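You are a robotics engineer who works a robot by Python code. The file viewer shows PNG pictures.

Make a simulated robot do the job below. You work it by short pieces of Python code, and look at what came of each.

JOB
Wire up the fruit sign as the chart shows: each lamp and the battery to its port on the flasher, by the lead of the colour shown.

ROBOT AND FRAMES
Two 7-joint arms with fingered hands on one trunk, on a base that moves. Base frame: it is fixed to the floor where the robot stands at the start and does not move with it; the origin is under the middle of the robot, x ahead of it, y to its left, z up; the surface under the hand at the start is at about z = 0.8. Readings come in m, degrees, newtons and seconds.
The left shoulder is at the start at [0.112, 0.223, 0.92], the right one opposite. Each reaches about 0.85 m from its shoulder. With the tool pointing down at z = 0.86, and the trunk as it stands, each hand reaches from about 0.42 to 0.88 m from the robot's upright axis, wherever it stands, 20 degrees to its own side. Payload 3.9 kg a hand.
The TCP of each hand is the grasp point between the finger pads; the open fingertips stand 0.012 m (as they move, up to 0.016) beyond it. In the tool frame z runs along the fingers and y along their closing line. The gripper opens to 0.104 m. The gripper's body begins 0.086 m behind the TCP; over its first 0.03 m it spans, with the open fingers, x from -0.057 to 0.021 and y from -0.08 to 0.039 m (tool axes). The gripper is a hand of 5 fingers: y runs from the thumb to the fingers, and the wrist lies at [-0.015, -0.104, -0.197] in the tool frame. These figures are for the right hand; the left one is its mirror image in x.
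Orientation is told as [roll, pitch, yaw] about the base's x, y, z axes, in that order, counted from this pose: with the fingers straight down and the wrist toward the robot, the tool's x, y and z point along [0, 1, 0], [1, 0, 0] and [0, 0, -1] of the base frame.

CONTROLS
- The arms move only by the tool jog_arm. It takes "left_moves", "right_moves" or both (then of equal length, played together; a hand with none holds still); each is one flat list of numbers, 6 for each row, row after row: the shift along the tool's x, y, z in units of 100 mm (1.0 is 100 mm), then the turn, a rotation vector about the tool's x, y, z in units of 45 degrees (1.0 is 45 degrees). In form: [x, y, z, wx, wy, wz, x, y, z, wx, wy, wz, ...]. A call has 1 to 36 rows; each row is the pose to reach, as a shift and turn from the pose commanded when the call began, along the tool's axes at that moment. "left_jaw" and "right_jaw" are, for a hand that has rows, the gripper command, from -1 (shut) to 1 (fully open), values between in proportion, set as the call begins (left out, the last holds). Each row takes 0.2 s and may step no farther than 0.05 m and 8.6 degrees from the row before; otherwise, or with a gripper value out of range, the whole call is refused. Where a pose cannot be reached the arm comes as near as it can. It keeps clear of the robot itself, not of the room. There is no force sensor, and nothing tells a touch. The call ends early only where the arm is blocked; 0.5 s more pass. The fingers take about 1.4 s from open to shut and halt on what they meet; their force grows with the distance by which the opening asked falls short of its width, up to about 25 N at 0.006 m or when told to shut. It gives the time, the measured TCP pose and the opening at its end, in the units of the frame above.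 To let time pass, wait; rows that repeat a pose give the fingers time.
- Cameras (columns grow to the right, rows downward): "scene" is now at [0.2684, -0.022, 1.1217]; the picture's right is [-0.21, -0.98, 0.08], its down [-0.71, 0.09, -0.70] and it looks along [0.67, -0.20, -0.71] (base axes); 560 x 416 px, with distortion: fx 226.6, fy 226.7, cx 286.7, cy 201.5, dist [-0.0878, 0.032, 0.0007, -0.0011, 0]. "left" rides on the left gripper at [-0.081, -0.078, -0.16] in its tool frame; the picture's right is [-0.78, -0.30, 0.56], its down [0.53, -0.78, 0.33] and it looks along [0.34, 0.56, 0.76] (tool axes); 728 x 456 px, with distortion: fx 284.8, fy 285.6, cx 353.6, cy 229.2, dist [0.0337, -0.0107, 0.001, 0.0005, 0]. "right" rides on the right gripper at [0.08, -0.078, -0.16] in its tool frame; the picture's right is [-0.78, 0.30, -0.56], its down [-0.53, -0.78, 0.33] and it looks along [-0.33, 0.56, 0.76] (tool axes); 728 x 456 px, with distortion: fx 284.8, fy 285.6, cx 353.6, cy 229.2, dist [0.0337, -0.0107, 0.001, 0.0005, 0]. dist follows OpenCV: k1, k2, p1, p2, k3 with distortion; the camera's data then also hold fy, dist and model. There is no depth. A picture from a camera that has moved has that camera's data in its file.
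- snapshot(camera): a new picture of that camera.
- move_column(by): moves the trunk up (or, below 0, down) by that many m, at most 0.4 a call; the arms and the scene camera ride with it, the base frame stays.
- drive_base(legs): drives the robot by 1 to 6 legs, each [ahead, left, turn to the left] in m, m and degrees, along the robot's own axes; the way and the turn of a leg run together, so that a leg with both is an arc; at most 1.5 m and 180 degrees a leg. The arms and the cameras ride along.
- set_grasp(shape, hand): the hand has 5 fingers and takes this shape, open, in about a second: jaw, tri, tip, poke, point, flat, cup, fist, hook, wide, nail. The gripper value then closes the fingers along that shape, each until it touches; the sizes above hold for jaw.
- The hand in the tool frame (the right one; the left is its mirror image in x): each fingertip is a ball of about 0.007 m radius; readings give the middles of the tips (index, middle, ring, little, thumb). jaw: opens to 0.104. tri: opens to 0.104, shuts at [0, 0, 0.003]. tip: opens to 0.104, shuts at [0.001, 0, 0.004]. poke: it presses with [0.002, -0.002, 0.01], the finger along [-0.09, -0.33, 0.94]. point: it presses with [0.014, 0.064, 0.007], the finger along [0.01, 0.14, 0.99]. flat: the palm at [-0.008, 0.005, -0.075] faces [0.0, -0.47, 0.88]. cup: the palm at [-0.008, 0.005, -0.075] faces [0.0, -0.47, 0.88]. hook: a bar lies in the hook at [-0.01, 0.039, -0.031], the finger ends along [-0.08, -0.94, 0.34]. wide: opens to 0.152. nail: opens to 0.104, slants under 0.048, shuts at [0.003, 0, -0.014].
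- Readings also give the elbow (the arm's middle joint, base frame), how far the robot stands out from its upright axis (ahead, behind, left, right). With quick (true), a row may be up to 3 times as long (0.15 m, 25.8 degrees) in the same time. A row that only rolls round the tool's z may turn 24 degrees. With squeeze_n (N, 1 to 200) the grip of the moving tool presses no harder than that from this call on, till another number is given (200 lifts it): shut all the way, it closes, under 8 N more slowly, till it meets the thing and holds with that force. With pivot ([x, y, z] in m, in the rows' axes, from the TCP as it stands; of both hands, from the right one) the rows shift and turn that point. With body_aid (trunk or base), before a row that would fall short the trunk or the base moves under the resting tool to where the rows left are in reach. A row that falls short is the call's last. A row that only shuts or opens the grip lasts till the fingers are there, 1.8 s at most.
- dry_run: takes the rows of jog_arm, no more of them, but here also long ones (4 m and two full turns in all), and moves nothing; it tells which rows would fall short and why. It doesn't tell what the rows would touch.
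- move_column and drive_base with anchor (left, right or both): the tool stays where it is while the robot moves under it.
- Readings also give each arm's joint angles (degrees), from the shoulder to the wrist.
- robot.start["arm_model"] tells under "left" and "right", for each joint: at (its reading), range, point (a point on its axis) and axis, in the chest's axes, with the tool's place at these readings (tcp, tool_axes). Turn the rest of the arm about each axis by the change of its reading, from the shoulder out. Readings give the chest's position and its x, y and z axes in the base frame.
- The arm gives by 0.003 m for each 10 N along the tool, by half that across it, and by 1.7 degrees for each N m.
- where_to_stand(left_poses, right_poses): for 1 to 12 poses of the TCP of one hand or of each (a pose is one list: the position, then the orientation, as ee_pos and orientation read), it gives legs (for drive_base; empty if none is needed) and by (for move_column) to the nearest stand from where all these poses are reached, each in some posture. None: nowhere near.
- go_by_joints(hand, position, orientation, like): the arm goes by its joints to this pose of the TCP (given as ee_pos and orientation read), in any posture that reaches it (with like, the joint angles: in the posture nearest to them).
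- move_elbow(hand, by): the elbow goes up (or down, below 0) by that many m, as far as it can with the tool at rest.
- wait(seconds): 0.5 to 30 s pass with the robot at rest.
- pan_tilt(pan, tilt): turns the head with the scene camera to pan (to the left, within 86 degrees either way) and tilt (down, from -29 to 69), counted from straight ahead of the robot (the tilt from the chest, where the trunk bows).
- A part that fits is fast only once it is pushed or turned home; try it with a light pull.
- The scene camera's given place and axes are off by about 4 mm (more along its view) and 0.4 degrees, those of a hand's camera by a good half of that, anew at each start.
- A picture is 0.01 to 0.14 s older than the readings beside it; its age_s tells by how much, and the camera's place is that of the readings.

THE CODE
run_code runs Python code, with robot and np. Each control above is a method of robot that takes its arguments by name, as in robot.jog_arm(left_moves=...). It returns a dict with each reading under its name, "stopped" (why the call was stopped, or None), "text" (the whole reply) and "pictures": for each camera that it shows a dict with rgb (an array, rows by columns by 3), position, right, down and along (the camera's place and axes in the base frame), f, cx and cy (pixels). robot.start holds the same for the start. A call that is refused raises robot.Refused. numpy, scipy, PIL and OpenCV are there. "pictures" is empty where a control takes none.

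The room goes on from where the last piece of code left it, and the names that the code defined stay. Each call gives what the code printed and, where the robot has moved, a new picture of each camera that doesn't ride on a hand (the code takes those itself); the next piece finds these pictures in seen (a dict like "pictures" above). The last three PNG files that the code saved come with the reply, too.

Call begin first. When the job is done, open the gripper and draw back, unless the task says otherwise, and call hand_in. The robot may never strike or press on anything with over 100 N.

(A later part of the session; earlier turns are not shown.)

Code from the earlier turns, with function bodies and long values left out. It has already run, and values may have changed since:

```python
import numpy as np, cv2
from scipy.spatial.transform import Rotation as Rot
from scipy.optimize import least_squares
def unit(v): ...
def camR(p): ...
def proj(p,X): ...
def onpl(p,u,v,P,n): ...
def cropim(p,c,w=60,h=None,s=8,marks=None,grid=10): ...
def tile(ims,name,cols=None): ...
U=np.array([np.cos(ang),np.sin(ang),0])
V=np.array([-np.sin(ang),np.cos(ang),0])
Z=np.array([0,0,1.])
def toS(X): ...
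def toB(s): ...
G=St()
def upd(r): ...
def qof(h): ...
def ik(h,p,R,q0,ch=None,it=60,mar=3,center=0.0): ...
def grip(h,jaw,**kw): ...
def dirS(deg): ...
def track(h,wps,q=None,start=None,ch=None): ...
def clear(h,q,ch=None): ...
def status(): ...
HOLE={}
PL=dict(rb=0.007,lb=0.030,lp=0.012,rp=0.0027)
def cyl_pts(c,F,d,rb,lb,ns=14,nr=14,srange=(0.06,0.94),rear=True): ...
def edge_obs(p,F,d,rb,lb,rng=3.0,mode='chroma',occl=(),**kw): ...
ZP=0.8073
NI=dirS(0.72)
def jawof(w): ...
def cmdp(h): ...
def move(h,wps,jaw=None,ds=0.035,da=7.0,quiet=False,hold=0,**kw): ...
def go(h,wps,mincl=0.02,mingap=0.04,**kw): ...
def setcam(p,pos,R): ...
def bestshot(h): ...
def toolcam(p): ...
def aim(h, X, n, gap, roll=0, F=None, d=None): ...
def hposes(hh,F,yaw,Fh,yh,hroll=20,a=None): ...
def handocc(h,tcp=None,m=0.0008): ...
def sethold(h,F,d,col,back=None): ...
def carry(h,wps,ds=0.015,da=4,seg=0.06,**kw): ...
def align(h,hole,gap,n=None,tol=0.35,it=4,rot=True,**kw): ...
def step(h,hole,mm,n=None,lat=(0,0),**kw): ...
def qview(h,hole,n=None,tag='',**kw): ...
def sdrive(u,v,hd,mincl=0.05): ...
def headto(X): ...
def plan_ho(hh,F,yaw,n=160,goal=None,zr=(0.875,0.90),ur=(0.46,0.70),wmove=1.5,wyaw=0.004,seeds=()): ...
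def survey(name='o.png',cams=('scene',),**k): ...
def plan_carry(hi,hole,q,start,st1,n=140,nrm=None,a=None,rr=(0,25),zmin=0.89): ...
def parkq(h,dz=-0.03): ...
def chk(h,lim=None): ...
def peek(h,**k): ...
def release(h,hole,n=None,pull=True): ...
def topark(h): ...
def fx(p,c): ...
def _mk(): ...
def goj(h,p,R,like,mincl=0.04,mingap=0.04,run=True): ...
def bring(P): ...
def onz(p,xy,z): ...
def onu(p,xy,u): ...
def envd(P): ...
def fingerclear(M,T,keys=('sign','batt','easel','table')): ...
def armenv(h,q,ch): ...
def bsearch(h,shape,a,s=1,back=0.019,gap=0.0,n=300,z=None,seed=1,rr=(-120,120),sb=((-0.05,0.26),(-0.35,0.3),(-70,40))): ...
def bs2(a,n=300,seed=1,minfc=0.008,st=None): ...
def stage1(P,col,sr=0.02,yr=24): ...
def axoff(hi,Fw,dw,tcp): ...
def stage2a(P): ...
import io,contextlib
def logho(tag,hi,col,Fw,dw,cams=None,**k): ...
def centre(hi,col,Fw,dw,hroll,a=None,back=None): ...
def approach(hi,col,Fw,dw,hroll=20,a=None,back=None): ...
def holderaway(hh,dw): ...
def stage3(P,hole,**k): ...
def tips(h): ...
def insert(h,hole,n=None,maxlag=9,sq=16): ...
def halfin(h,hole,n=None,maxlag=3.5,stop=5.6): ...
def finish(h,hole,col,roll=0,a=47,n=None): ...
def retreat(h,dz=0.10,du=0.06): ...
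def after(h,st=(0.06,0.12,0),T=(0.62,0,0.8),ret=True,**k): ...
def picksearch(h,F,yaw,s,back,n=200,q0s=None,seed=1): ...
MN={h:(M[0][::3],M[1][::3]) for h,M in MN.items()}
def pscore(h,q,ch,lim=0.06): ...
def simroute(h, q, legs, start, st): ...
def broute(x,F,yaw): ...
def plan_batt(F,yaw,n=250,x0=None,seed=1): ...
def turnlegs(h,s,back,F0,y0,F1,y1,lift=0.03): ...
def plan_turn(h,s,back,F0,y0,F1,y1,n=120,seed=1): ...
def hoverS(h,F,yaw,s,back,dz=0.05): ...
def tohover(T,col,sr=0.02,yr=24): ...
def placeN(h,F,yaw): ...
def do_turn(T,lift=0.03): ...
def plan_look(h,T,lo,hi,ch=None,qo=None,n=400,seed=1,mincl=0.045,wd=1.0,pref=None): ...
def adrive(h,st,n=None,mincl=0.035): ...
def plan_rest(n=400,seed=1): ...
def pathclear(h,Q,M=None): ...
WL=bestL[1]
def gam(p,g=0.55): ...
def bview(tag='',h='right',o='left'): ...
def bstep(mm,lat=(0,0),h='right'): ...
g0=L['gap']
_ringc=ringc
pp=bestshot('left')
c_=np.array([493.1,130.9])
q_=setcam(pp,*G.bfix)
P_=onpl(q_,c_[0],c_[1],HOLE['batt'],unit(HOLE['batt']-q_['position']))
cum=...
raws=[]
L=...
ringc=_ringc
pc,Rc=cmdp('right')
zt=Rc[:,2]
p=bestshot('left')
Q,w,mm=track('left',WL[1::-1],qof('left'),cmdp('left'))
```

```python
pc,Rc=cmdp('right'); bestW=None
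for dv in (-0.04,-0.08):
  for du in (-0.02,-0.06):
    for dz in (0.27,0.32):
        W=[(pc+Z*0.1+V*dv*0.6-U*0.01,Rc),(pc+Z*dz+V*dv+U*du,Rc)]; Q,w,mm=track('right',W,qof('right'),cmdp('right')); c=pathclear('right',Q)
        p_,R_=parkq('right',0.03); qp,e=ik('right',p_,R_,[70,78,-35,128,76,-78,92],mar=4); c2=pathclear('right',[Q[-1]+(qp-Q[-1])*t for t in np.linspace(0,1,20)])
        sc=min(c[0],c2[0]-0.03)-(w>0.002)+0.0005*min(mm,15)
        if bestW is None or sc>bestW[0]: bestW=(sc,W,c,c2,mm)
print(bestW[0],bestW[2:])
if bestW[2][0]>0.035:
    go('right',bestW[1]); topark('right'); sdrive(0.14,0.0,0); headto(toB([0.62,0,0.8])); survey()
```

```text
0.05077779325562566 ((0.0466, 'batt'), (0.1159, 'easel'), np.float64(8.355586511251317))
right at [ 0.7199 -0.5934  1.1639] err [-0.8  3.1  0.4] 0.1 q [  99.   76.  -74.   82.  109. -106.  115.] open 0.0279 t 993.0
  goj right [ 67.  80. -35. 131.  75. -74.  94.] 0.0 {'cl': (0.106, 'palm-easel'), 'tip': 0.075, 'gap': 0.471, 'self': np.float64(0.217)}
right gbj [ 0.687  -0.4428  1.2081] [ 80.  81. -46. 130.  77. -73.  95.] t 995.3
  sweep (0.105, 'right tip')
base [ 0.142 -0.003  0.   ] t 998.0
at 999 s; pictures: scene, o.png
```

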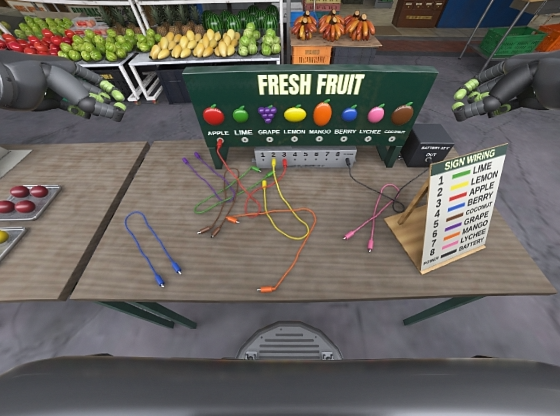

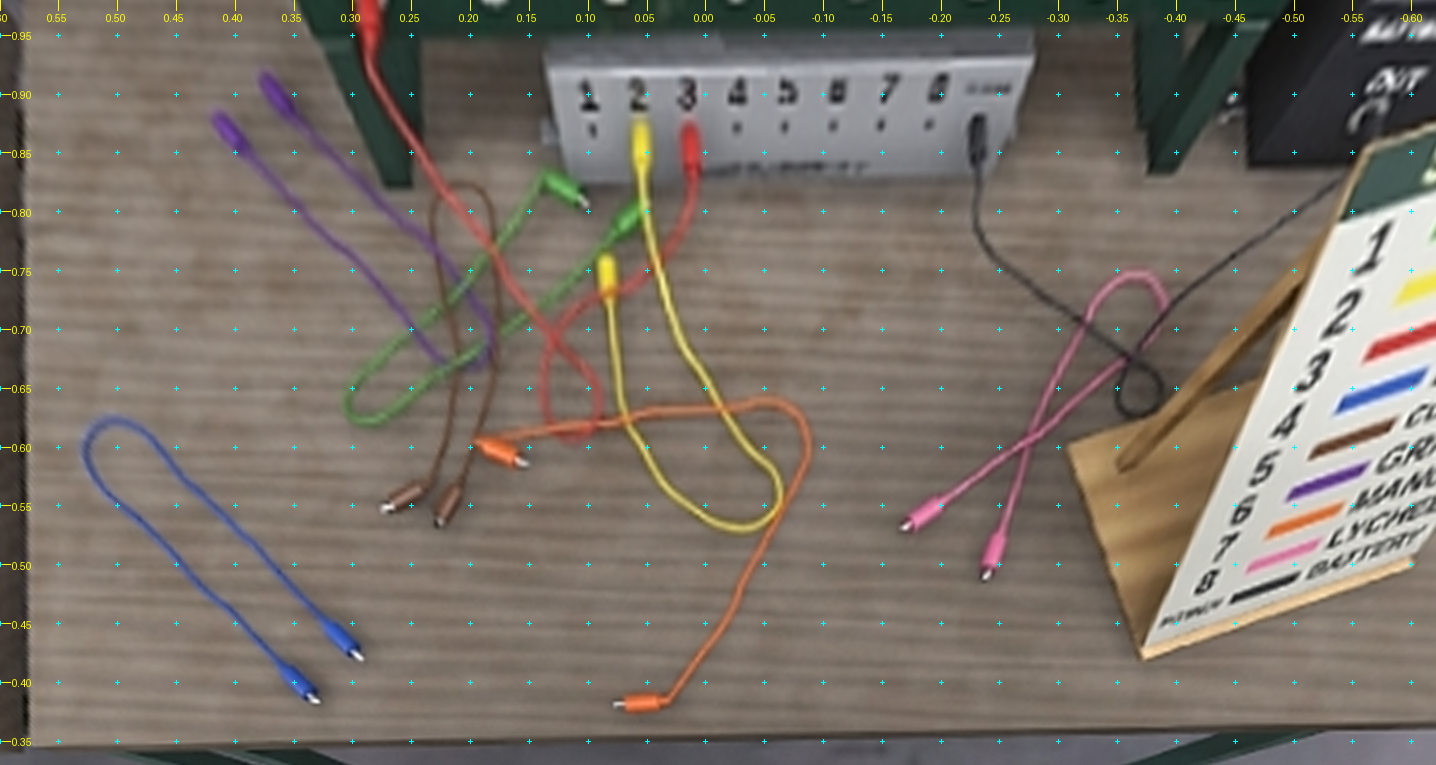

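```python
src='''
AC=56.0; AI=60.0
def stage2c(P,sq=9):
    hh,hi,col=P['hh'],P['hi'],P['col']; Fw,dw=P['Fw'],P['dw']
    for k in range(3):
        grip(hi,-1,squeeze_n=6); upd(robot.wait(seconds=0.5)); T=np.array(G.r[hi+'_fingertips'])*1000; dy=T[0][1]-T[1][1]; print('  closed',tips(hi)); chk(hi)
        if abs(dy)<2.3 or k==2: break
        grip(hi,jawof(0.026)); sg=1 if hi=='right' else -1; pc,Rc=cmdp(hi); dt=Rc.T@dw
        move(hi,(pc+Rc@unit(np.array([dt[2],0,-dt[0]])*sg)*np.clip(dy*0.55,-2,2)/1000,Rc),quiet=True)
    grip(hh,jawof(0.027),squeeze_n=200); G.held.pop(hh,None)
    move(hh,(cmdp(hh)[0]+dw*0.035,None),ds=0.012,quiet=True); grip(hi,-1,squeeze_n=sq)
    Fw,dw,tc,o=logho('free',hi,col,Fw,dw,sF=0.002,sd=0.1); ims=list(G.fims); Fa,da=tc[1].T@(Fw-tc[0]),tc[1].T@dw
    move(hh,(cmdp(hh)[0]+dw*0.012,None),ds=0.012,quiet=True)
    Fw,dw,tc,o=logho('free',hi,col,Fw,dw,sF=0.002,sd=0.1); Fb,db=tc[1].T@(Fw-tc[0]),tc[1].T@dw
    if np.degrees(np.arccos(min(1,da@db)))<2: Fb,db=(Fa+Fb)/2,unit(da+db)
    sethold(hi,Fb,db,col,back=float(o[0])); peek(hi); P['dw']=dw; tile(G.fims,'ho.png')
def plan_all(hh,F,yaw,hole,**k):
    k.setdefault('ur',(0.46,0.66)); P=plan_ho(hh,F,yaw,goal=toS(HOLE[hole])[1],**k); HP,IP=hposes(hh,F,yaw,P['Fh'],P['yh'],P['hroll']); P['hole']=hole
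    C=plan_carry(P['hi'],hole,P['Q2'][-1],IP[1],P['st'],n=100); return P
def stage4(C):
    hi,hole,n=C['hi'],C['hole'],C['n']
    carry(hi,[aim(hi,C['Fm'],dirS(C['ym']),0,C['roll']*0.5)],seg=0.08)
    if not C['same']: adrive(hi,C['st'],mincl=0.03); peek(hi)
    carry(hi,[aim(hi,HOLE[hole]+Z*0.02,n,0.08,C['roll']),aim(hi,HOLE[hole],n,0.028,C['roll'])],seg=0.08)
    with contextlib.redirect_stdout(io.StringIO()): align(hi,hole,0.019,n,it=1); e=align(hi,hole,0.013,n,it=3,tol=0.45)
    G.sims=[]; qview(hi,hole,n,tag='aligned'); print('  q',qof(hi).round(0),clear(hi,qof(hi)),tips(hi))
'''
open('h19.py','a').write(src); exec(src)
P=plan_all('left',toB([0.535,-0.175,ZP]),128,'p8')
```

```text
handover stand [ 0.076 -0.168  3.548] at [ 0.581 -0.175  0.899] yaw 108 hroll 15 score -0.4
     right [ 18.  36. -23.  89. -44.  38. 122.] (-0.032, 'palm-easel')
     right [ 20.  27. -28.  85. -48.  35. 118.] (-0.043, 'wrist-easel')
carry: stand [ 0.076 -0.168  3.548] roll 0 mid [ 0.658 -0.186  0.89 ] 44 score -0.42
at 999 s; pictures: none, as the robot has not moved
```

```python
SEEDL=[[0.04,0.076,-22,0.612,-0.008,0.89,85,25],[0.0,0.05,-20,0.58,0.0,0.89,85,25],[0.0,0.0,-10,0.58,0.02,0.89,70,22],[-0.03,-0.05,0,0.56,0.0,0.89,70,22]]
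P=plan_all('left',toB([0.535,-0.175,ZP]),128,'p8',seeds=SEEDL,n=220)
```

```text
handover stand [-0.003 -0.384 13.114] at [ 0.474 -0.09   0.9  ] yaw 129 hroll 26 score -0.4
     right [ 58.  22. -76.  71. -12.  20. 113.] (-0.04, 'wrist-easel')
     right [ 54.  11. -74.  62. -13.  20. 108.] (-0.045, 'wrist-easel')
carry: stand [-0.003 -0.384 13.114] roll 0 mid [ 0.605 -0.14   0.89 ] 44 score -0.49
at 999 s; pictures: none, as the robot has not moved
```

```python
T1=plan_turn('right',1,0.012,toB([0.535,-0.175,ZP]),128,toB([0.69,-0.08,ZP]),80,n=160)
T2=plan_turn('left',1,0.012,toB([0.497,-0.241,ZP]),-190,toB([0.46,-0.10,ZP]),-228,n=160)
T3=plan_turn('right',-1,0.007,toB([0.497,-0.241,ZP]),-190,toB([0.46,-0.10,ZP]),-228,n=160)
```

```text
right 1 128 80 score 0.37 stand [ 0.14 -0.    0.1 ]
    [ 44.  59. -72. 115.  41. -43.  26.]
    [ 52.  23. -65.  91.  18. -81.  68.] 0.43 (0.028, 'fore-easel') [ 0.4  -0.34  1.01]
    [ 50.  22. -66.  87.  16. -77.  69.] 0.48 (0.029, 'fore-easel') [ 0.4  -0.33  1.  ]
left 1 -190 -228 score 0.73 stand [ 0.14 -0.   -0.33]
    [ 65. -11. -92.  60.  84. -48. -35.]
    [ 67.   6. -89.  80. 100. -69. -71.] 1.46 (0.166, 'palm-easel') [0.46 0.23 1.06]
    [ 65.   5. -90.  76.  99. -67. -74.] 1.87 (0.17, 'palm-easel') [0.46 0.23 1.05]
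right -1 -190 -228 score 0.69 stand [ 0.08  0.07 -1.58]
    [  88.   37. -123.   96. -110.   90.  -15.]
    [  83.   23. -110.   88.  -84.  100.   24.] 0.97 (0.105, 'elbow-easel') [ 0.41 -0.27  1.14]
    [  80.   21. -111.   85.  -86.   98.   22.] 1.13 (0.101, 'elbow-easel') [ 0.4  -0.26  1.13]
at 999 s; pictures: none, as the robot has not moved
```

```python
T=plan_turn('left',1,0.012,toB([0.535,-0.175,ZP]),-232,toB([0.505,-0.105,ZP]),-236,n=120); T['y0']=-232
if T['sc']>0.5: tohover(T,'pink')
```

```text
left 1 -232 -236 score 0.9 stand [ 0.14 -0.05  0.08]
    [ 69.  -9. -90.  45. 108. -76. -95.]
    [ 71.   7. -90.  71. 107. -76. -88.] 2.0 (0.148, 'wrist-sign') [0.47 0.19 1.08]
    [ 68.   6. -91.  68. 106. -75. -91.] 1.92 (0.148, 'wrist-sign') [0.46 0.19 1.06]
  sweep (0.1, 'right tip')
base [ 0.14  -0.052 -0.2  ] t 1000.9
  goj left [ 77.  -9. -85.  49. 112. -83. -88.] 0.0 {'cl': (0.07, 'palm-easel'), 'tip': 0.069, 'gap': 0.142, 'self': np.float64(0.127)}
left gbj [ 0.5524 -0.1955  0.9045] [ 78.  -7. -87.  51. 113. -82. -87.] t 1006.8
left at [ 0.5496 -0.1969  0.8423] err [-1.6 -0.4 -1.5] 0.2 q [ 71. -10. -88.  44. 110. -80. -93.] open 0.0259 t 1007.8
pink coarse 0.76 F [ 0.5336 -0.1691  0.8073] yaw -236.3 n 55 res 0.12
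at 1008 s; pictures: scene, c.png
```

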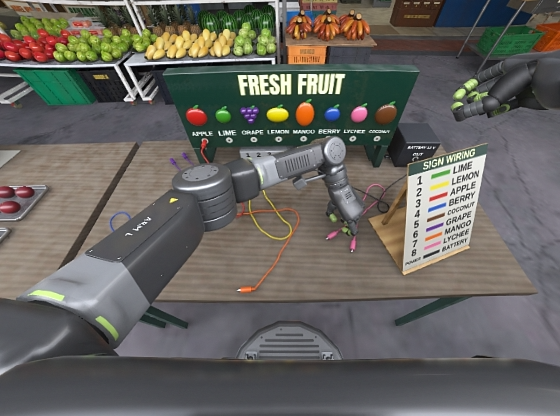

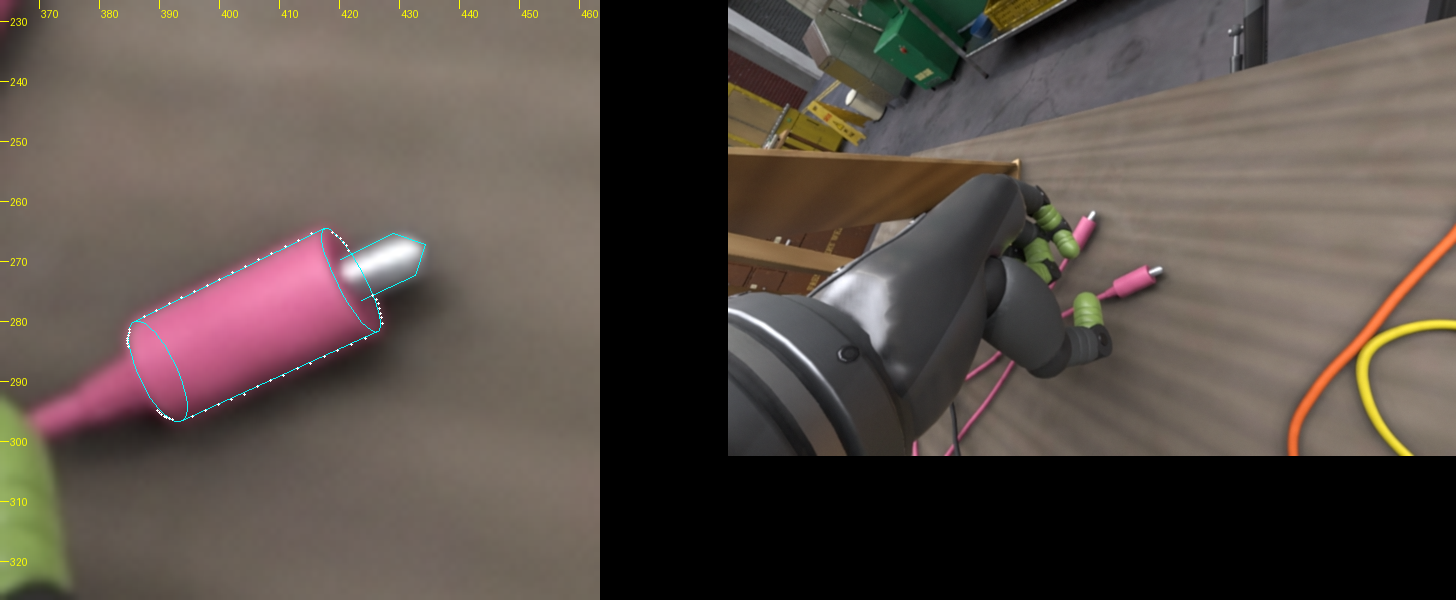

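```python
T['y1']=-240
Fp,yp=do_turn(T); yp=yp+360
pc,Rc=cmdp('left'); go('left',(pc+Z*0.1+V*0.04,None),quiet=True)
P=plan_all('left',Fp,yp,'p8',seeds=SEEDL,n=200)
```

```text
near: F [ 0.5331 -0.1686  0.8073] -236.5 res 0.22 n 51 off [0.8 0.8 1.2]
  closed: heights -0.3 -0.3 open 0.0082 back 12.7 res 0.2 n 38
  inhand dx [ 0.2 -0.1  0.1] rot [0.3 0.7] n 46 res 0.06 open 0.0082
left at [ 0.5114 -0.1192  0.8237] err [-0.6 -1.  -0.1] 0.3 q [ 70.   5. -91.  67. 109. -79. -94.] open 0.008 t 1016.5
  inhand dx [-0.4 -0.1 -0.1] rot [-0.8 -1.9] n 46 res 0.06 open 0.008
pink coarse 0.7 F [ 0.507  -0.1055  0.8073] yaw -238.8 n 41 res 0.11
handover stand [-0.037 -0.13  -0.177] at [ 0.507 -0.1    0.893] yaw 88 hroll 15 score 0.89
     left [ 70.   9. -87.  78.  32. -92. 102.] (0.077, 'cam-easel')
     left [ 66.   8. -90.  72.  29. -86. 103.] (0.059, 'palm-table')
     left [ 69.   9. -88.  77.  31. -91. 102.] (0.077, 'cam-easel')
     left [ 76.  17. -83.  79.  54. -78.  62.] (0.122, 'cam-easel')
     right [ 16.  29. -33.  99. -48.   6. 118.] (0.043, 'palm-easel')
     right [ 19.  17. -33.  87. -51.   9. 112.] (0.05, 'wrist-table')
carry: stand [ 0.091 -0.019  6.319] roll 0 mid [ 0.602 -0.15   0.89 ] 43 score 0.86
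     right [ 32.  11. -42.  89. -20. -53. 122.] (0.076, 'palm-easel')
     right [  3.  38. -29. 123. -20. -57. 130.] (0.076, 'palm-easel')
     right [ 28.   5. -28.  81. -48. -80. 144.] (0.07, 'elbow-table')
     right [ 42.   1. -27.  54. -48. -69. 153.] (0.059, 'palm-table')
at 1025 s; pictures: scene, pick.png, c.png
```

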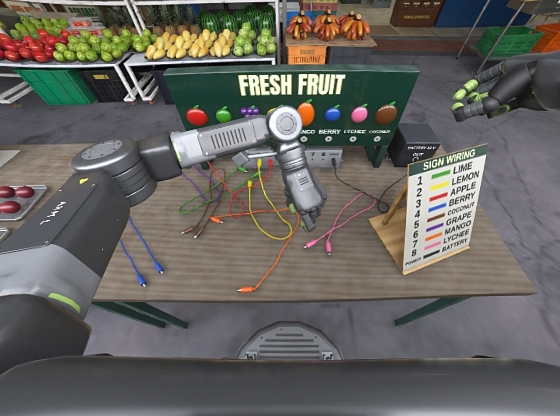

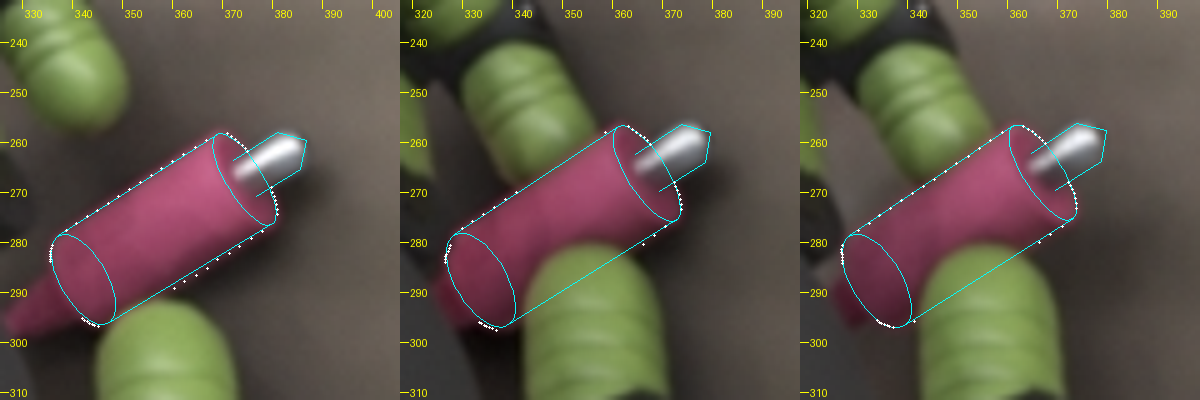

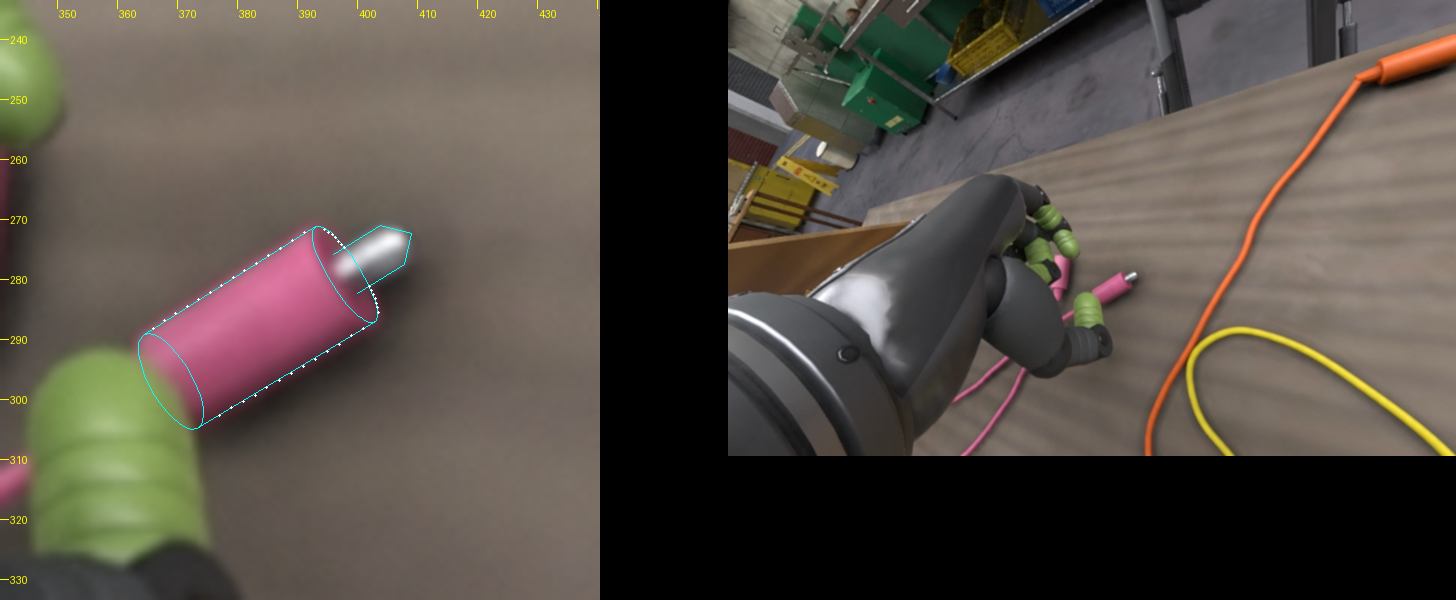

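```python
P['Fh']=P['Fh']+V*0.04
stage1(P,'pink',0.012,12)
```

```text
sweep (0.1, 'right tip')
base [-0.034 -0.132  0.   ] t 1027.0
  goj left [ 73.  14. -84.  86.  36. -98. 100.] 0.0 {'cl': (0.102, 'cam-easel'), 'tip': 0.055, 'gap': 0.186, 'self': np.float64(0.16)}
left gbj [ 0.4998 -0.0912  0.9036] [ 71.  14. -81.  87.  34. -99.  98.] t 1035.0
left at [ 0.4996 -0.0915  0.8444] err [ 0.8 -0.4  0.6] 0.4 q [ 66.  13. -85.  82.  30. -93. 101.] open 0.026 t 1035.8
pink coarse 0.77 F [ 0.5063 -0.1029  0.8073] yaw 121.3 n 56 res 0.09
at 1036 s; pictures: scene, c.png
```

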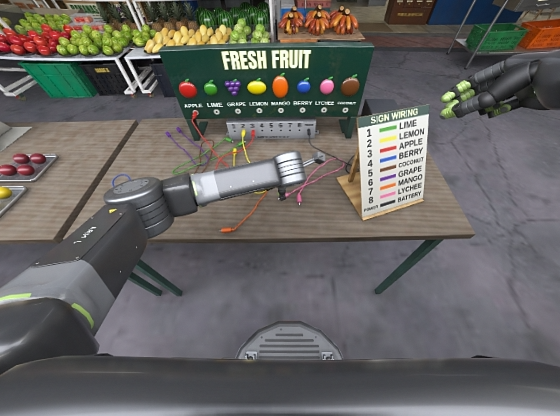

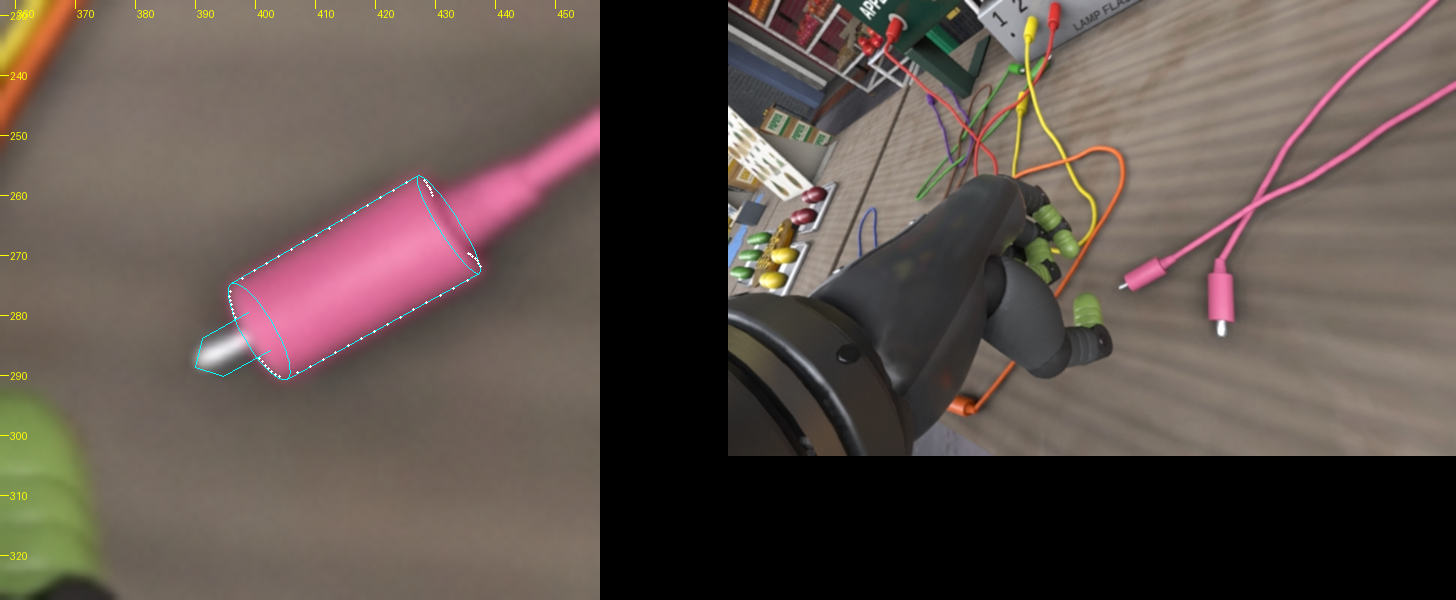

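```python
stage2a(P); stage2c(P)
```

```text
near: F [ 0.5057 -0.1042  0.8073] 121.6 res 0.09 n 51 off [-1.8 -0.7 -0.1]
  closed: heights -0.2 -0.1 open 0.008 back 4.7 res 0.11 n 38
  inhand dx [-0.1 -0.3 -0.3] rot [-1.3  0.4] n 44 res 0.08 open 0.0083
left at [ 0.5025 -0.0643  0.8815] err [-1.2 -0.8  1.3] 0.0 q [ 71.  23. -79.  82.  53. -78.  57.] open 0.0081 t 1047.1
  inhand dx [ 0.3 -0.3 -0. ] rot [0.2 2.2] n 43 res 0.07 open 0.0081
  bring gap 30.4
  via [ 0.35 -0.25  1.05]
  goj right [ 61.  78. -81. 128.  -3.   2. 136.] 0.0 {'cl': (0.121, 'palm-easel'), 'tip': 0.096, 'gap': 0.089, 'self': np.float64(0.203)}
right gbj [ 0.3508 -0.2529  1.0539] [ 64.  78. -83. 129.  14.   2. 119.] t 1051.6
  goj right [ 26.  32. -48. 102. -46.  -7. 123.] 0.0 {'cl': (0.081, 'palm-easel'), 'tip': 0.129, 'gap': 0.014, 'self': np.float64(0.146)}
right gbj [ 0.477  -0.1391  0.9633] [ 25.  32. -46. 103. -38.  -6. 113.] t 1054.5
  fit2 F [ 0.5048 -0.0603  0.8942] dF [-0.3 -0.  -0.5] yaw 86.8 pitch 4.1 n [37, 18] res 0.11 shifts [ 0.6  0.2 -0.1 -0.8]
  gap 25.4
   near back 45.5 up -15.7 y -0.0 a 55.6 yaw -0.3 idx [ 9.4 20.2  3.8] mid [-8.7 19.7  4.6] th [  0.  -20.5   2.6] t 1056.8
  gap 7.1
  spread of estimates [0.3 0.2 0.4]
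   fine back 20.1 up -0.5 y -0.8 a 55.0 yaw 0.9 idx [ 9.4 20.2  3.8] mid [-8.7 19.7  4.6] th [  0.  -20.5   2.6] t 1058.7
  closed idx [8.8 9.1 4.4] mid [-8.3  7.3  3.7] th [ -0.3 -14.4   3.1] t 1061.7
   free back 20.2 up -0.3 y -0.0 a 57.8 yaw -0.6 idx [9.2 7.8 3.6] mid [-8.5  7.9  4.1] th [  0.1 -12.4   2.9] t 1065.9
   free back 20.1 up -0.0 y -0.1 a 57.9 yaw -0.8 idx [9.2 7.8 3.6] mid [-8.5  7.9  4.1] th [  0.1 -12.4   2.9] t 1066.6
  inhand dx [-0.5 -0.2 -0.1] rot [ 2.3 -0.6] n 35 res 0.17 open 0.0038
at 1067 s; pictures: scene, pick.png, c.png, ho.png
```

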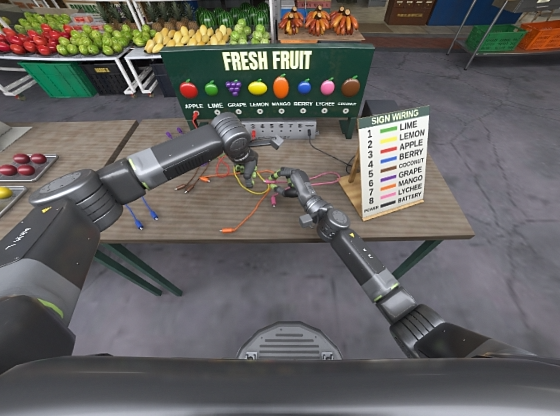

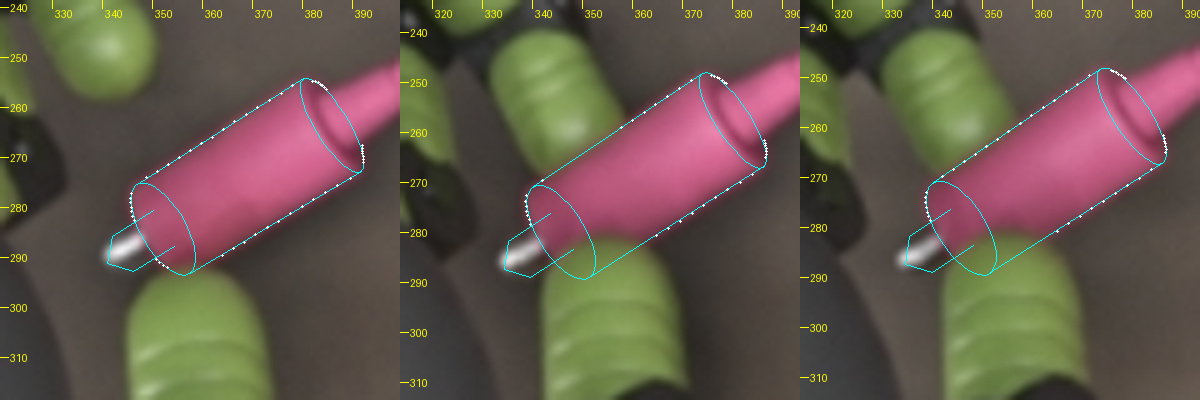

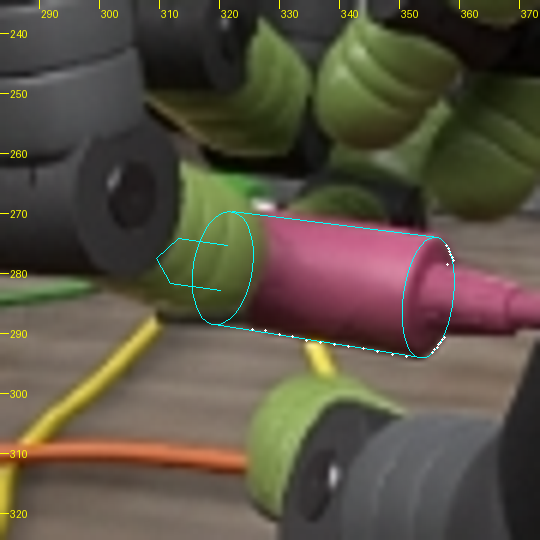

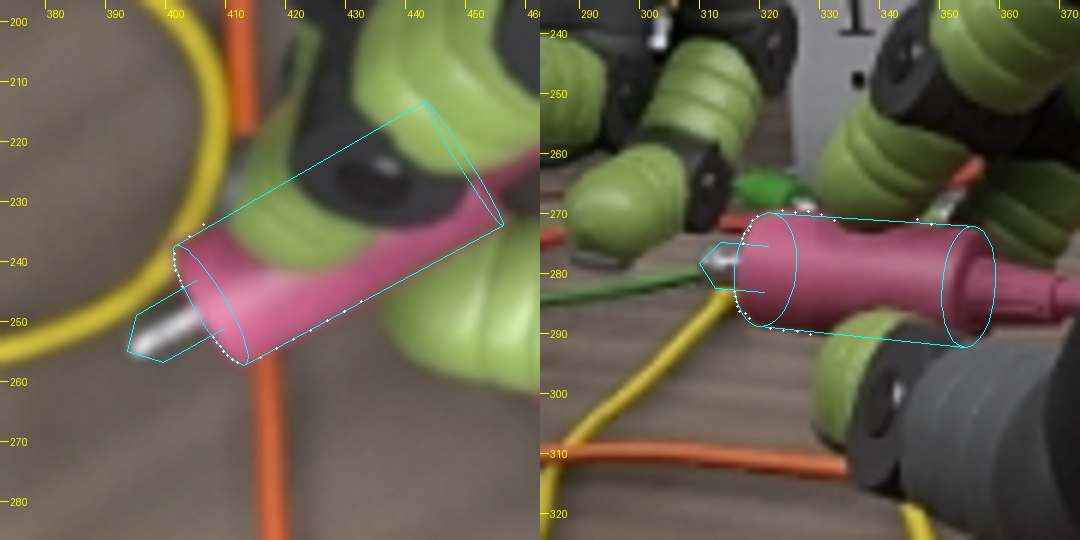

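```python
src='''
def inhand(h,p,rngs=(3,2,1.5,1.2),sp=3,sy=3,st=0.0005,quiet=False):
    H=G.held[h]; F0,d0=H['F'],H['d']; pc=toolcam(p); occ=handocc(h,(np.zeros(3),np.eye(3)),m=0.0003)
    lat=unit(np.array([0,1.,0])-d0*d0[1]); upv=np.cross(d0,lat); P0=F0-d0*H['back']; x=H.get('x',np.zeros(5)); c0=pc['position']
    def f(x):
        d=Rot.from_rotvec(lat*x[3]+upv*x[4]).as_matrix()@d0
        return P0+lat*x[1]+upv*x[2]+d*(H['back']+x[0]),d
    for rng in rngs:
        F,d=f(x); e=edge_obs(pc,F,d,PL['rb'],PL['lb'],rng,'lum' if H['col']=='black' else 'chroma',[o for o in occ if np.linalg.norm(o[0]-c0)<np.linalg.norm(P0-c0)+0.004])
        def res(x):
            F,d=f(x); m=proj(pc,cyl_pts(c0,F,d,PL['rb'],PL['lb'])[0]); z=(((m-e['xy'])*e['n']).sum(1)*e['w'])[e['ok']]/0.45
            c=max(0.8,rng*0.7); z=np.sign(z)*c*np.sqrt(np.log1p((z/c)**2))
            return np.r_[z,x[0]/0.003,x[1]/st,x[2]/st,x[3]/np.radians(sp),x[4]/np.radians(sy)]
        s=least_squares(res,x,x_scale=0.001,max_nfev=20); x=s.x
    H['x']=x; F,d=f(x-H.get('bias',0)); H['Fc'],H['dc']=F,d
    if not quiet: print('  inhand dx',(x[:3]*1000).round(1),'rot',np.degrees(x[3:]).round(1),'n',e['ok'].sum(),'res',round(float(np.median(abs(s.fun[:-5]))*0.45),2),'open',G.r[h+'_opening'])
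    return F,d,e
def setbias(h): G.held[h]['bias']=G.held[h]['x']*0.65
_stage2c=stage2c
def stage2c(P,sq=9): _stage2c(P,sq); setbias(P['hi'])
'''
open('h19.py','a').write(src); exec(src)
setbias('right')
C=stage3(P,'p8'); stage4(C)
```

```text
goj left [ 68.  81. -35. 131.  75. -74.  94.] 0.0 {'cl': (0.263, 'palm-sign'), 'tip': 0.19, 'gap': 0.147, 'self': np.float64(0.216)}
left gbj [0.3847 0.1384 1.1999] [ 68.  80. -34. 131.  76. -75.  95.] t 1071.3
  inhand dx [-0.5 -0.2 -0. ] rot [ 1.9 -0.5] n 34 res 0.1 open 0.0038
carry: stand [ 0.047 -0.131 27.711] roll 4 mid [ 0.6   -0.134  0.89 ] 40 score 0.82
     right [ 28.   2. -34.  88. -24. -56. 115.] (0.096, 'palm-easel')
     right [ -3.  19. -17. 124. -33. -71. 125.] (0.096, 'palm-easel')
     right [ 26.   3.  -9.  82. -54. -84. 145.] (0.059, 'elbow-table')
     right [ 40.   5.  -8.  56. -53. -74. 153.] (0.06, 'palm-table')
  carry check {'q': array([ 27.7265,   1.4064, -34.3787,  85.8024, -23.7468, -56.9847, 114.8203]), 'err': np.float64(0.0001), 'mar': 24, 'cl': (0.053, 'wrist-table'), 'gap': 0.274}
  inhand dx [-0.6 -0.1 -0.1] rot [ 1.8 -0.8] n 35 res 0.08 open 0.0038
  inhand dx [-0.6 -0.1 -0.1] rot [ 1.4 -0.5] n 36 res 0.05 open 0.0038
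  inhand dx [-0.6 -0.1 -0. ] rot [ 0.8 -0.3] n 36 res 0.05 open 0.0038
  t 1077.7 [ 30.   5. -40.  86. -22. -59. 120.]
  base [-0.011 -0.127  9.3  ] [ 21.  13. -34. 100. -24. -65. 122.] pred [ 22.  14. -35. 102. -25. -67. 122.] (0.096, 'palm-easel') tcp [ 0.583 -0.148  0.892] 
  base [ 0.023 -0.137 18.6  ] [ 11.  19. -29. 112. -28. -71. 125.] pred [ 12.  20. -28. 114. -27. -72. 125.] (0.097, 'palm-easel') tcp [ 0.582 -0.146  0.893] 
  base [ 0.044 -0.128 27.7  ] [ -1.  25. -21. 123. -30. -75. 129.] pred [ -0.  25. -22. 124. -31. -76. 130.] (0.095, 'palm-easel') tcp [ 0.581 -0.147  0.894] 
  inhand dx [-0.6 -0.1 -0. ] rot [ 0.2 -0.4] n 36 res 0.06 open 0.0038
  carry check {'q': array([ 35.5911,   6.7686, -14.1645,  59.136 , -48.2668, -78.4586, 155.5969]), 'err': np.float64(0.0001), 'mar': 16, 'cl': (0.06, 'palm-table'), 'gap': 0.434}
  inhand dx [-0.6 -0.  -0. ] rot [ 0.1 -0.4] n 36 res 0.03 open 0.0038
  inhand dx [-0.7 -0.  -0.1] rot [-0.1 -0.7] n 37 res 0.06 open 0.0038
  inhand dx [-0.7 -0.  -0.1] rot [-0.  -1.2] n 37 res 0.07 open 0.0038
  t 1090.2 [ 36.   8. -17.  60. -46. -80. 156.]
   aligned gap 12.1 tip [ 0.4 -0.1] dir [ 0.5 -0.5] lag [ 1.4 -0.4 -1.7] slip [-0.9  0.  -0.1] [-0.8 -1.9] holes 6 n 37 open 0.0038
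  q [ 39.   8. -17.  54. -46. -79. 159.] (0.062, 'palm-table') idx [9.2 7.8 3.6] mid [-8.5  7.9  4.1] th [  0.1 -12.4   2.9] t 1097.3
at 1098 s; pictures: scene, carry.png, c.png
```

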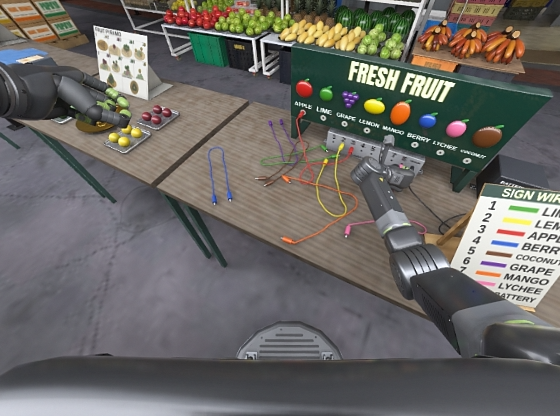

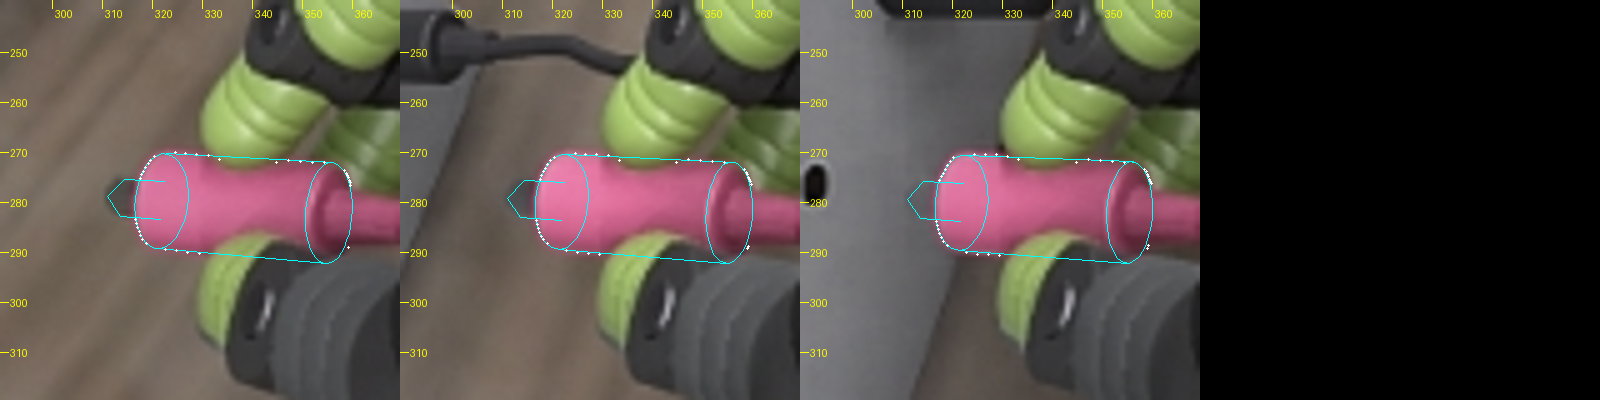

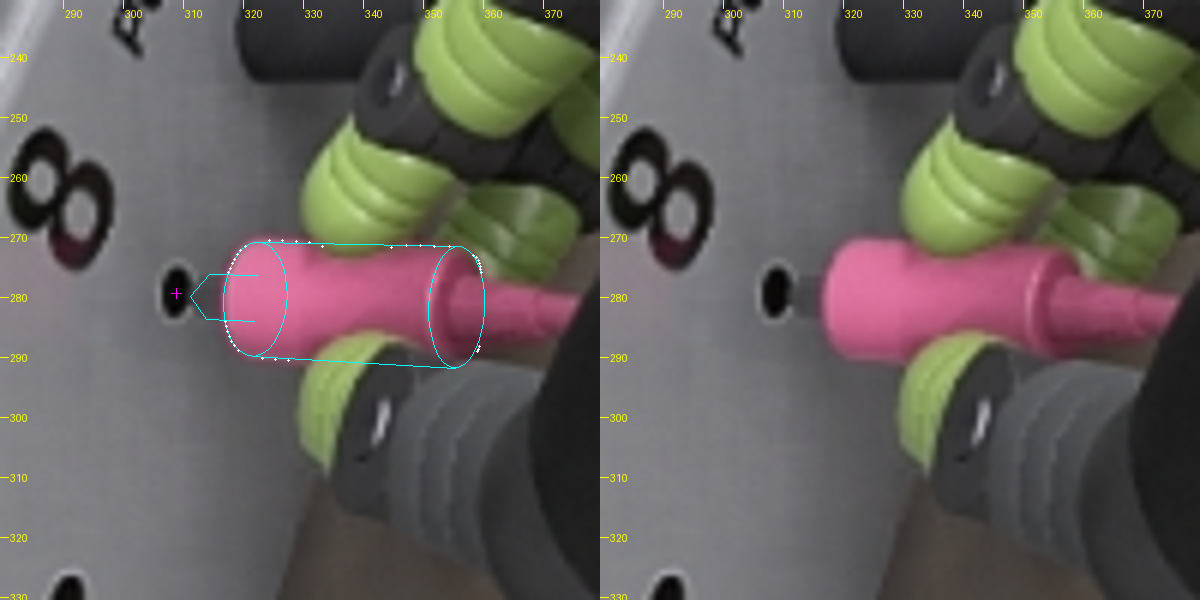

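```python
src='''
def pushhome(h,hole,n=None,maxlag=8.5,sq=16):
    grip(h,-1,squeeze_n=sq); L=G.last; x0=L['x'].copy(); home=0; ok=False
    for k in range(12):
        g=L['gap']; L=step(h,hole,1.5,n); lag=G.l0-L['lag'][0]
        if L['gap']<1.4 and g-L['gap']<0.45:
            home+=1
            if home>=2 or (L['gap']<0.7 and lag>4): ok=True; break
        if lag>maxlag or x0[0]-L['x'][0]>0.004 or np.abs(L['tip'][1:]).max()>2.5 or np.degrees(np.abs(L['x'][3:]-x0[3:])).max()>7: print('  too much lag, slip or drift'); ok=L['gap']<0.8; break
        if clear(h,qof(h))[0]<0.008: print('  too near',clear(h,qof(h))); break
    tile(G.sims[-8:],'c.png',cols=4); print('  home' if ok else '  NOT home'); return ok
def plugin(C,col):
    h,hole=C['hi'],C['hole']
    if not halfin(h,hole):
        pc,Rc=cmdp(h); move(h,(pc-NI*0.006,Rc),ds=0.003,quiet=True); qview(h,hole,tag='backed off'); raise Exception('pin not in')
    if G.held[h]['a']<65 and pushhome(h,hole): release(h,hole)
    else: finish(h,hole,col,roll=C['roll'])
'''
open('h19.py','a').write(src); exec(src)
plugin(C,'pink')
```

```text
start gap 12.1 tip [ 0.4 -0.2] dir [ 0.4 -0.6] lag [ 1.4 -0.4 -1.7] slip [-0.9  0.1 -0.1] [-0.9 -1.8] holes 6 n 37 open 0.0038
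   +1.2 gap 11.2 tip [0.  0.3] dir [ 0.5 -0.5] lag [ 1.2 -0.7 -1.4] slip [-0.9  0.  -0.1] [-0.8 -2. ] holes 6 n 37 open 0.0038
   +1.2 gap 9.1 tip [0.  0.1] dir [ 1.5 -0.9] lag [ 2.1 -1.3 -1.2] slip [-1. -0. -0.] [-1.3 -2.9] holes 6 n 37 open 0.0038
   +1.2 gap 8.9 tip [0.1 0.1] dir [ 1.4 -0.8] lag [ 1.2 -1.1 -1.3] slip [-1.  -0.  -0.1] [-1.2 -2.8] holes 6 n 37 open 0.0038
   +1.2 gap 8.4 tip [-0.1 -0.1] dir [ 1.8 -0.3] lag [ 0.4 -1.5 -1.8] slip [-1.  -0.1 -0.1] [-0.7 -3.3] holes 6 n 37 open 0.0038
   +1.2 gap 7.7 tip [-0.1 -0.1] dir [ 2.3 -1.4] lag [ 0.2 -1.8 -1.2] slip [-1.2 -0.1 -0. ] [-1.8 -3.6] holes 6 n 38 open 0.0038
   +1.5 gap 7.3 tip [-0.2 -0.1] dir [ 2.4 -0.7] lag [-0.9 -2.1 -1.6] slip [-1.3 -0.1 -0.1] [-1.1 -3.9] holes 6 n 38 open 0.0038
   +1.5 gap 6.6 tip [-0.2 -0.1] dir [ 2.4 -1.7] lag [-1.5 -1.9 -1. ] slip [-1.5 -0.1 -0. ] [-2.1 -3.8] holes 6 n 38 open 0.0041
   +1.5 gap 5.8 tip [-0.3 -0.3] dir [ 1.8 -0.8] lag [-2.  -1.8 -1.7] slip [-1.6 -0.1 -0. ] [-1.1 -3.3] holes 6 n 39 open 0.0041
   +1.5 gap 5.3 tip [-0.3 -0.3] dir [ 1.8 -1.1] lag [-2.9 -1.7 -1.5] slip [-1.8 -0.1 -0. ] [-1.4 -3.3] holes 6 n 38 open 0.0041
   +1.5 gap 4.2 tip [-0.5 -0.8] dir [ 2.2 -2.4] lag [-3.5 -1.8 -1.5] slip [-1.5  0.3 -0.2] [-2.7 -3.7] holes 6 n 39 open 0.0031
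   +1.5 gap 4.2 tip [-0.5 -0.9] dir [ 2.3 -2.7] lag [-5.  -1.8 -1.5] slip [-1.5  0.3 -0.2] [-3.  -3.7] holes 6 n 39 open 0.0031
   +1.5 gap 3.3 tip [-0.4 -0.6] dir [ 2.8 -3.2] lag [-4.8 -2.  -0.8] slip [-2.3  0.2 -0.1] [-3.5 -4.2] holes 6 n 38 open 0.0031
   +1.5 gap 1.4 tip [-0.3 -0.6] dir [ 2.1 -3.4] lag [-4.4 -1.6 -0.7] slip [-2.4  0.1 -0. ] [-3.6 -3.6] holes 6 n 38 open 0.003
   +1.5 gap 0.7 tip [-0.4 -0.8] dir [ 1.9 -3.9] lag [-5.2 -1.6 -0.6] slip [-2.4  0.1  0. ] [-4.1 -3.3] holes 6 n 38 open 0.003
   +1.5 gap -0.2 tip [-0.3 -0.8] dir [ 2.3 -3.7] lag [-5.4 -1.7 -0.7] slip [-2.8  0.1  0. ] [-3.9 -3.8] holes 6 n 39 open 0.003
   +1.5 gap -0.3 tip [-0.3 -0.8] dir [ 2.2 -3.5] lag [-6.6 -1.8 -0.8] slip [-3.   0.   0.1] [-3.7 -3.7] holes 6 n 39 open 0.003
  home
   -8.3 gap -0.3 tip [-0.4 -0.8] dir [ 1.9 -2.8] lag [ 0.8 -1.8 -1.1] slip [-2.1 -0.   0. ] [-3.1 -3.2] holes 6 n 36 open 0.0026
   -2.0 gap 0.2 tip [-0.4 -0.6] dir [ 0.5 -4.7] lag [ 2.2 -1.3  0.2] slip [-1.9 -0.1  0.2] [-5.2 -1.6] holes 6 n 37 open 0.0021
  light pull: gap -0.3 -> 0.2
   +1.5 gap 0.0 tip [-0.5 -0.7] dir [ 1.3 -4. ] lag [ 0.6 -1.5 -0.4] slip [-1.6  0.1  0. ] [-4.4 -2.6] holes 6 n 37 open 0.0009
  seated? p8 pink gap 0.3 n 56 res 0.12 holes 6
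at 1114 s; pictures: scene, c.png, s.png
```

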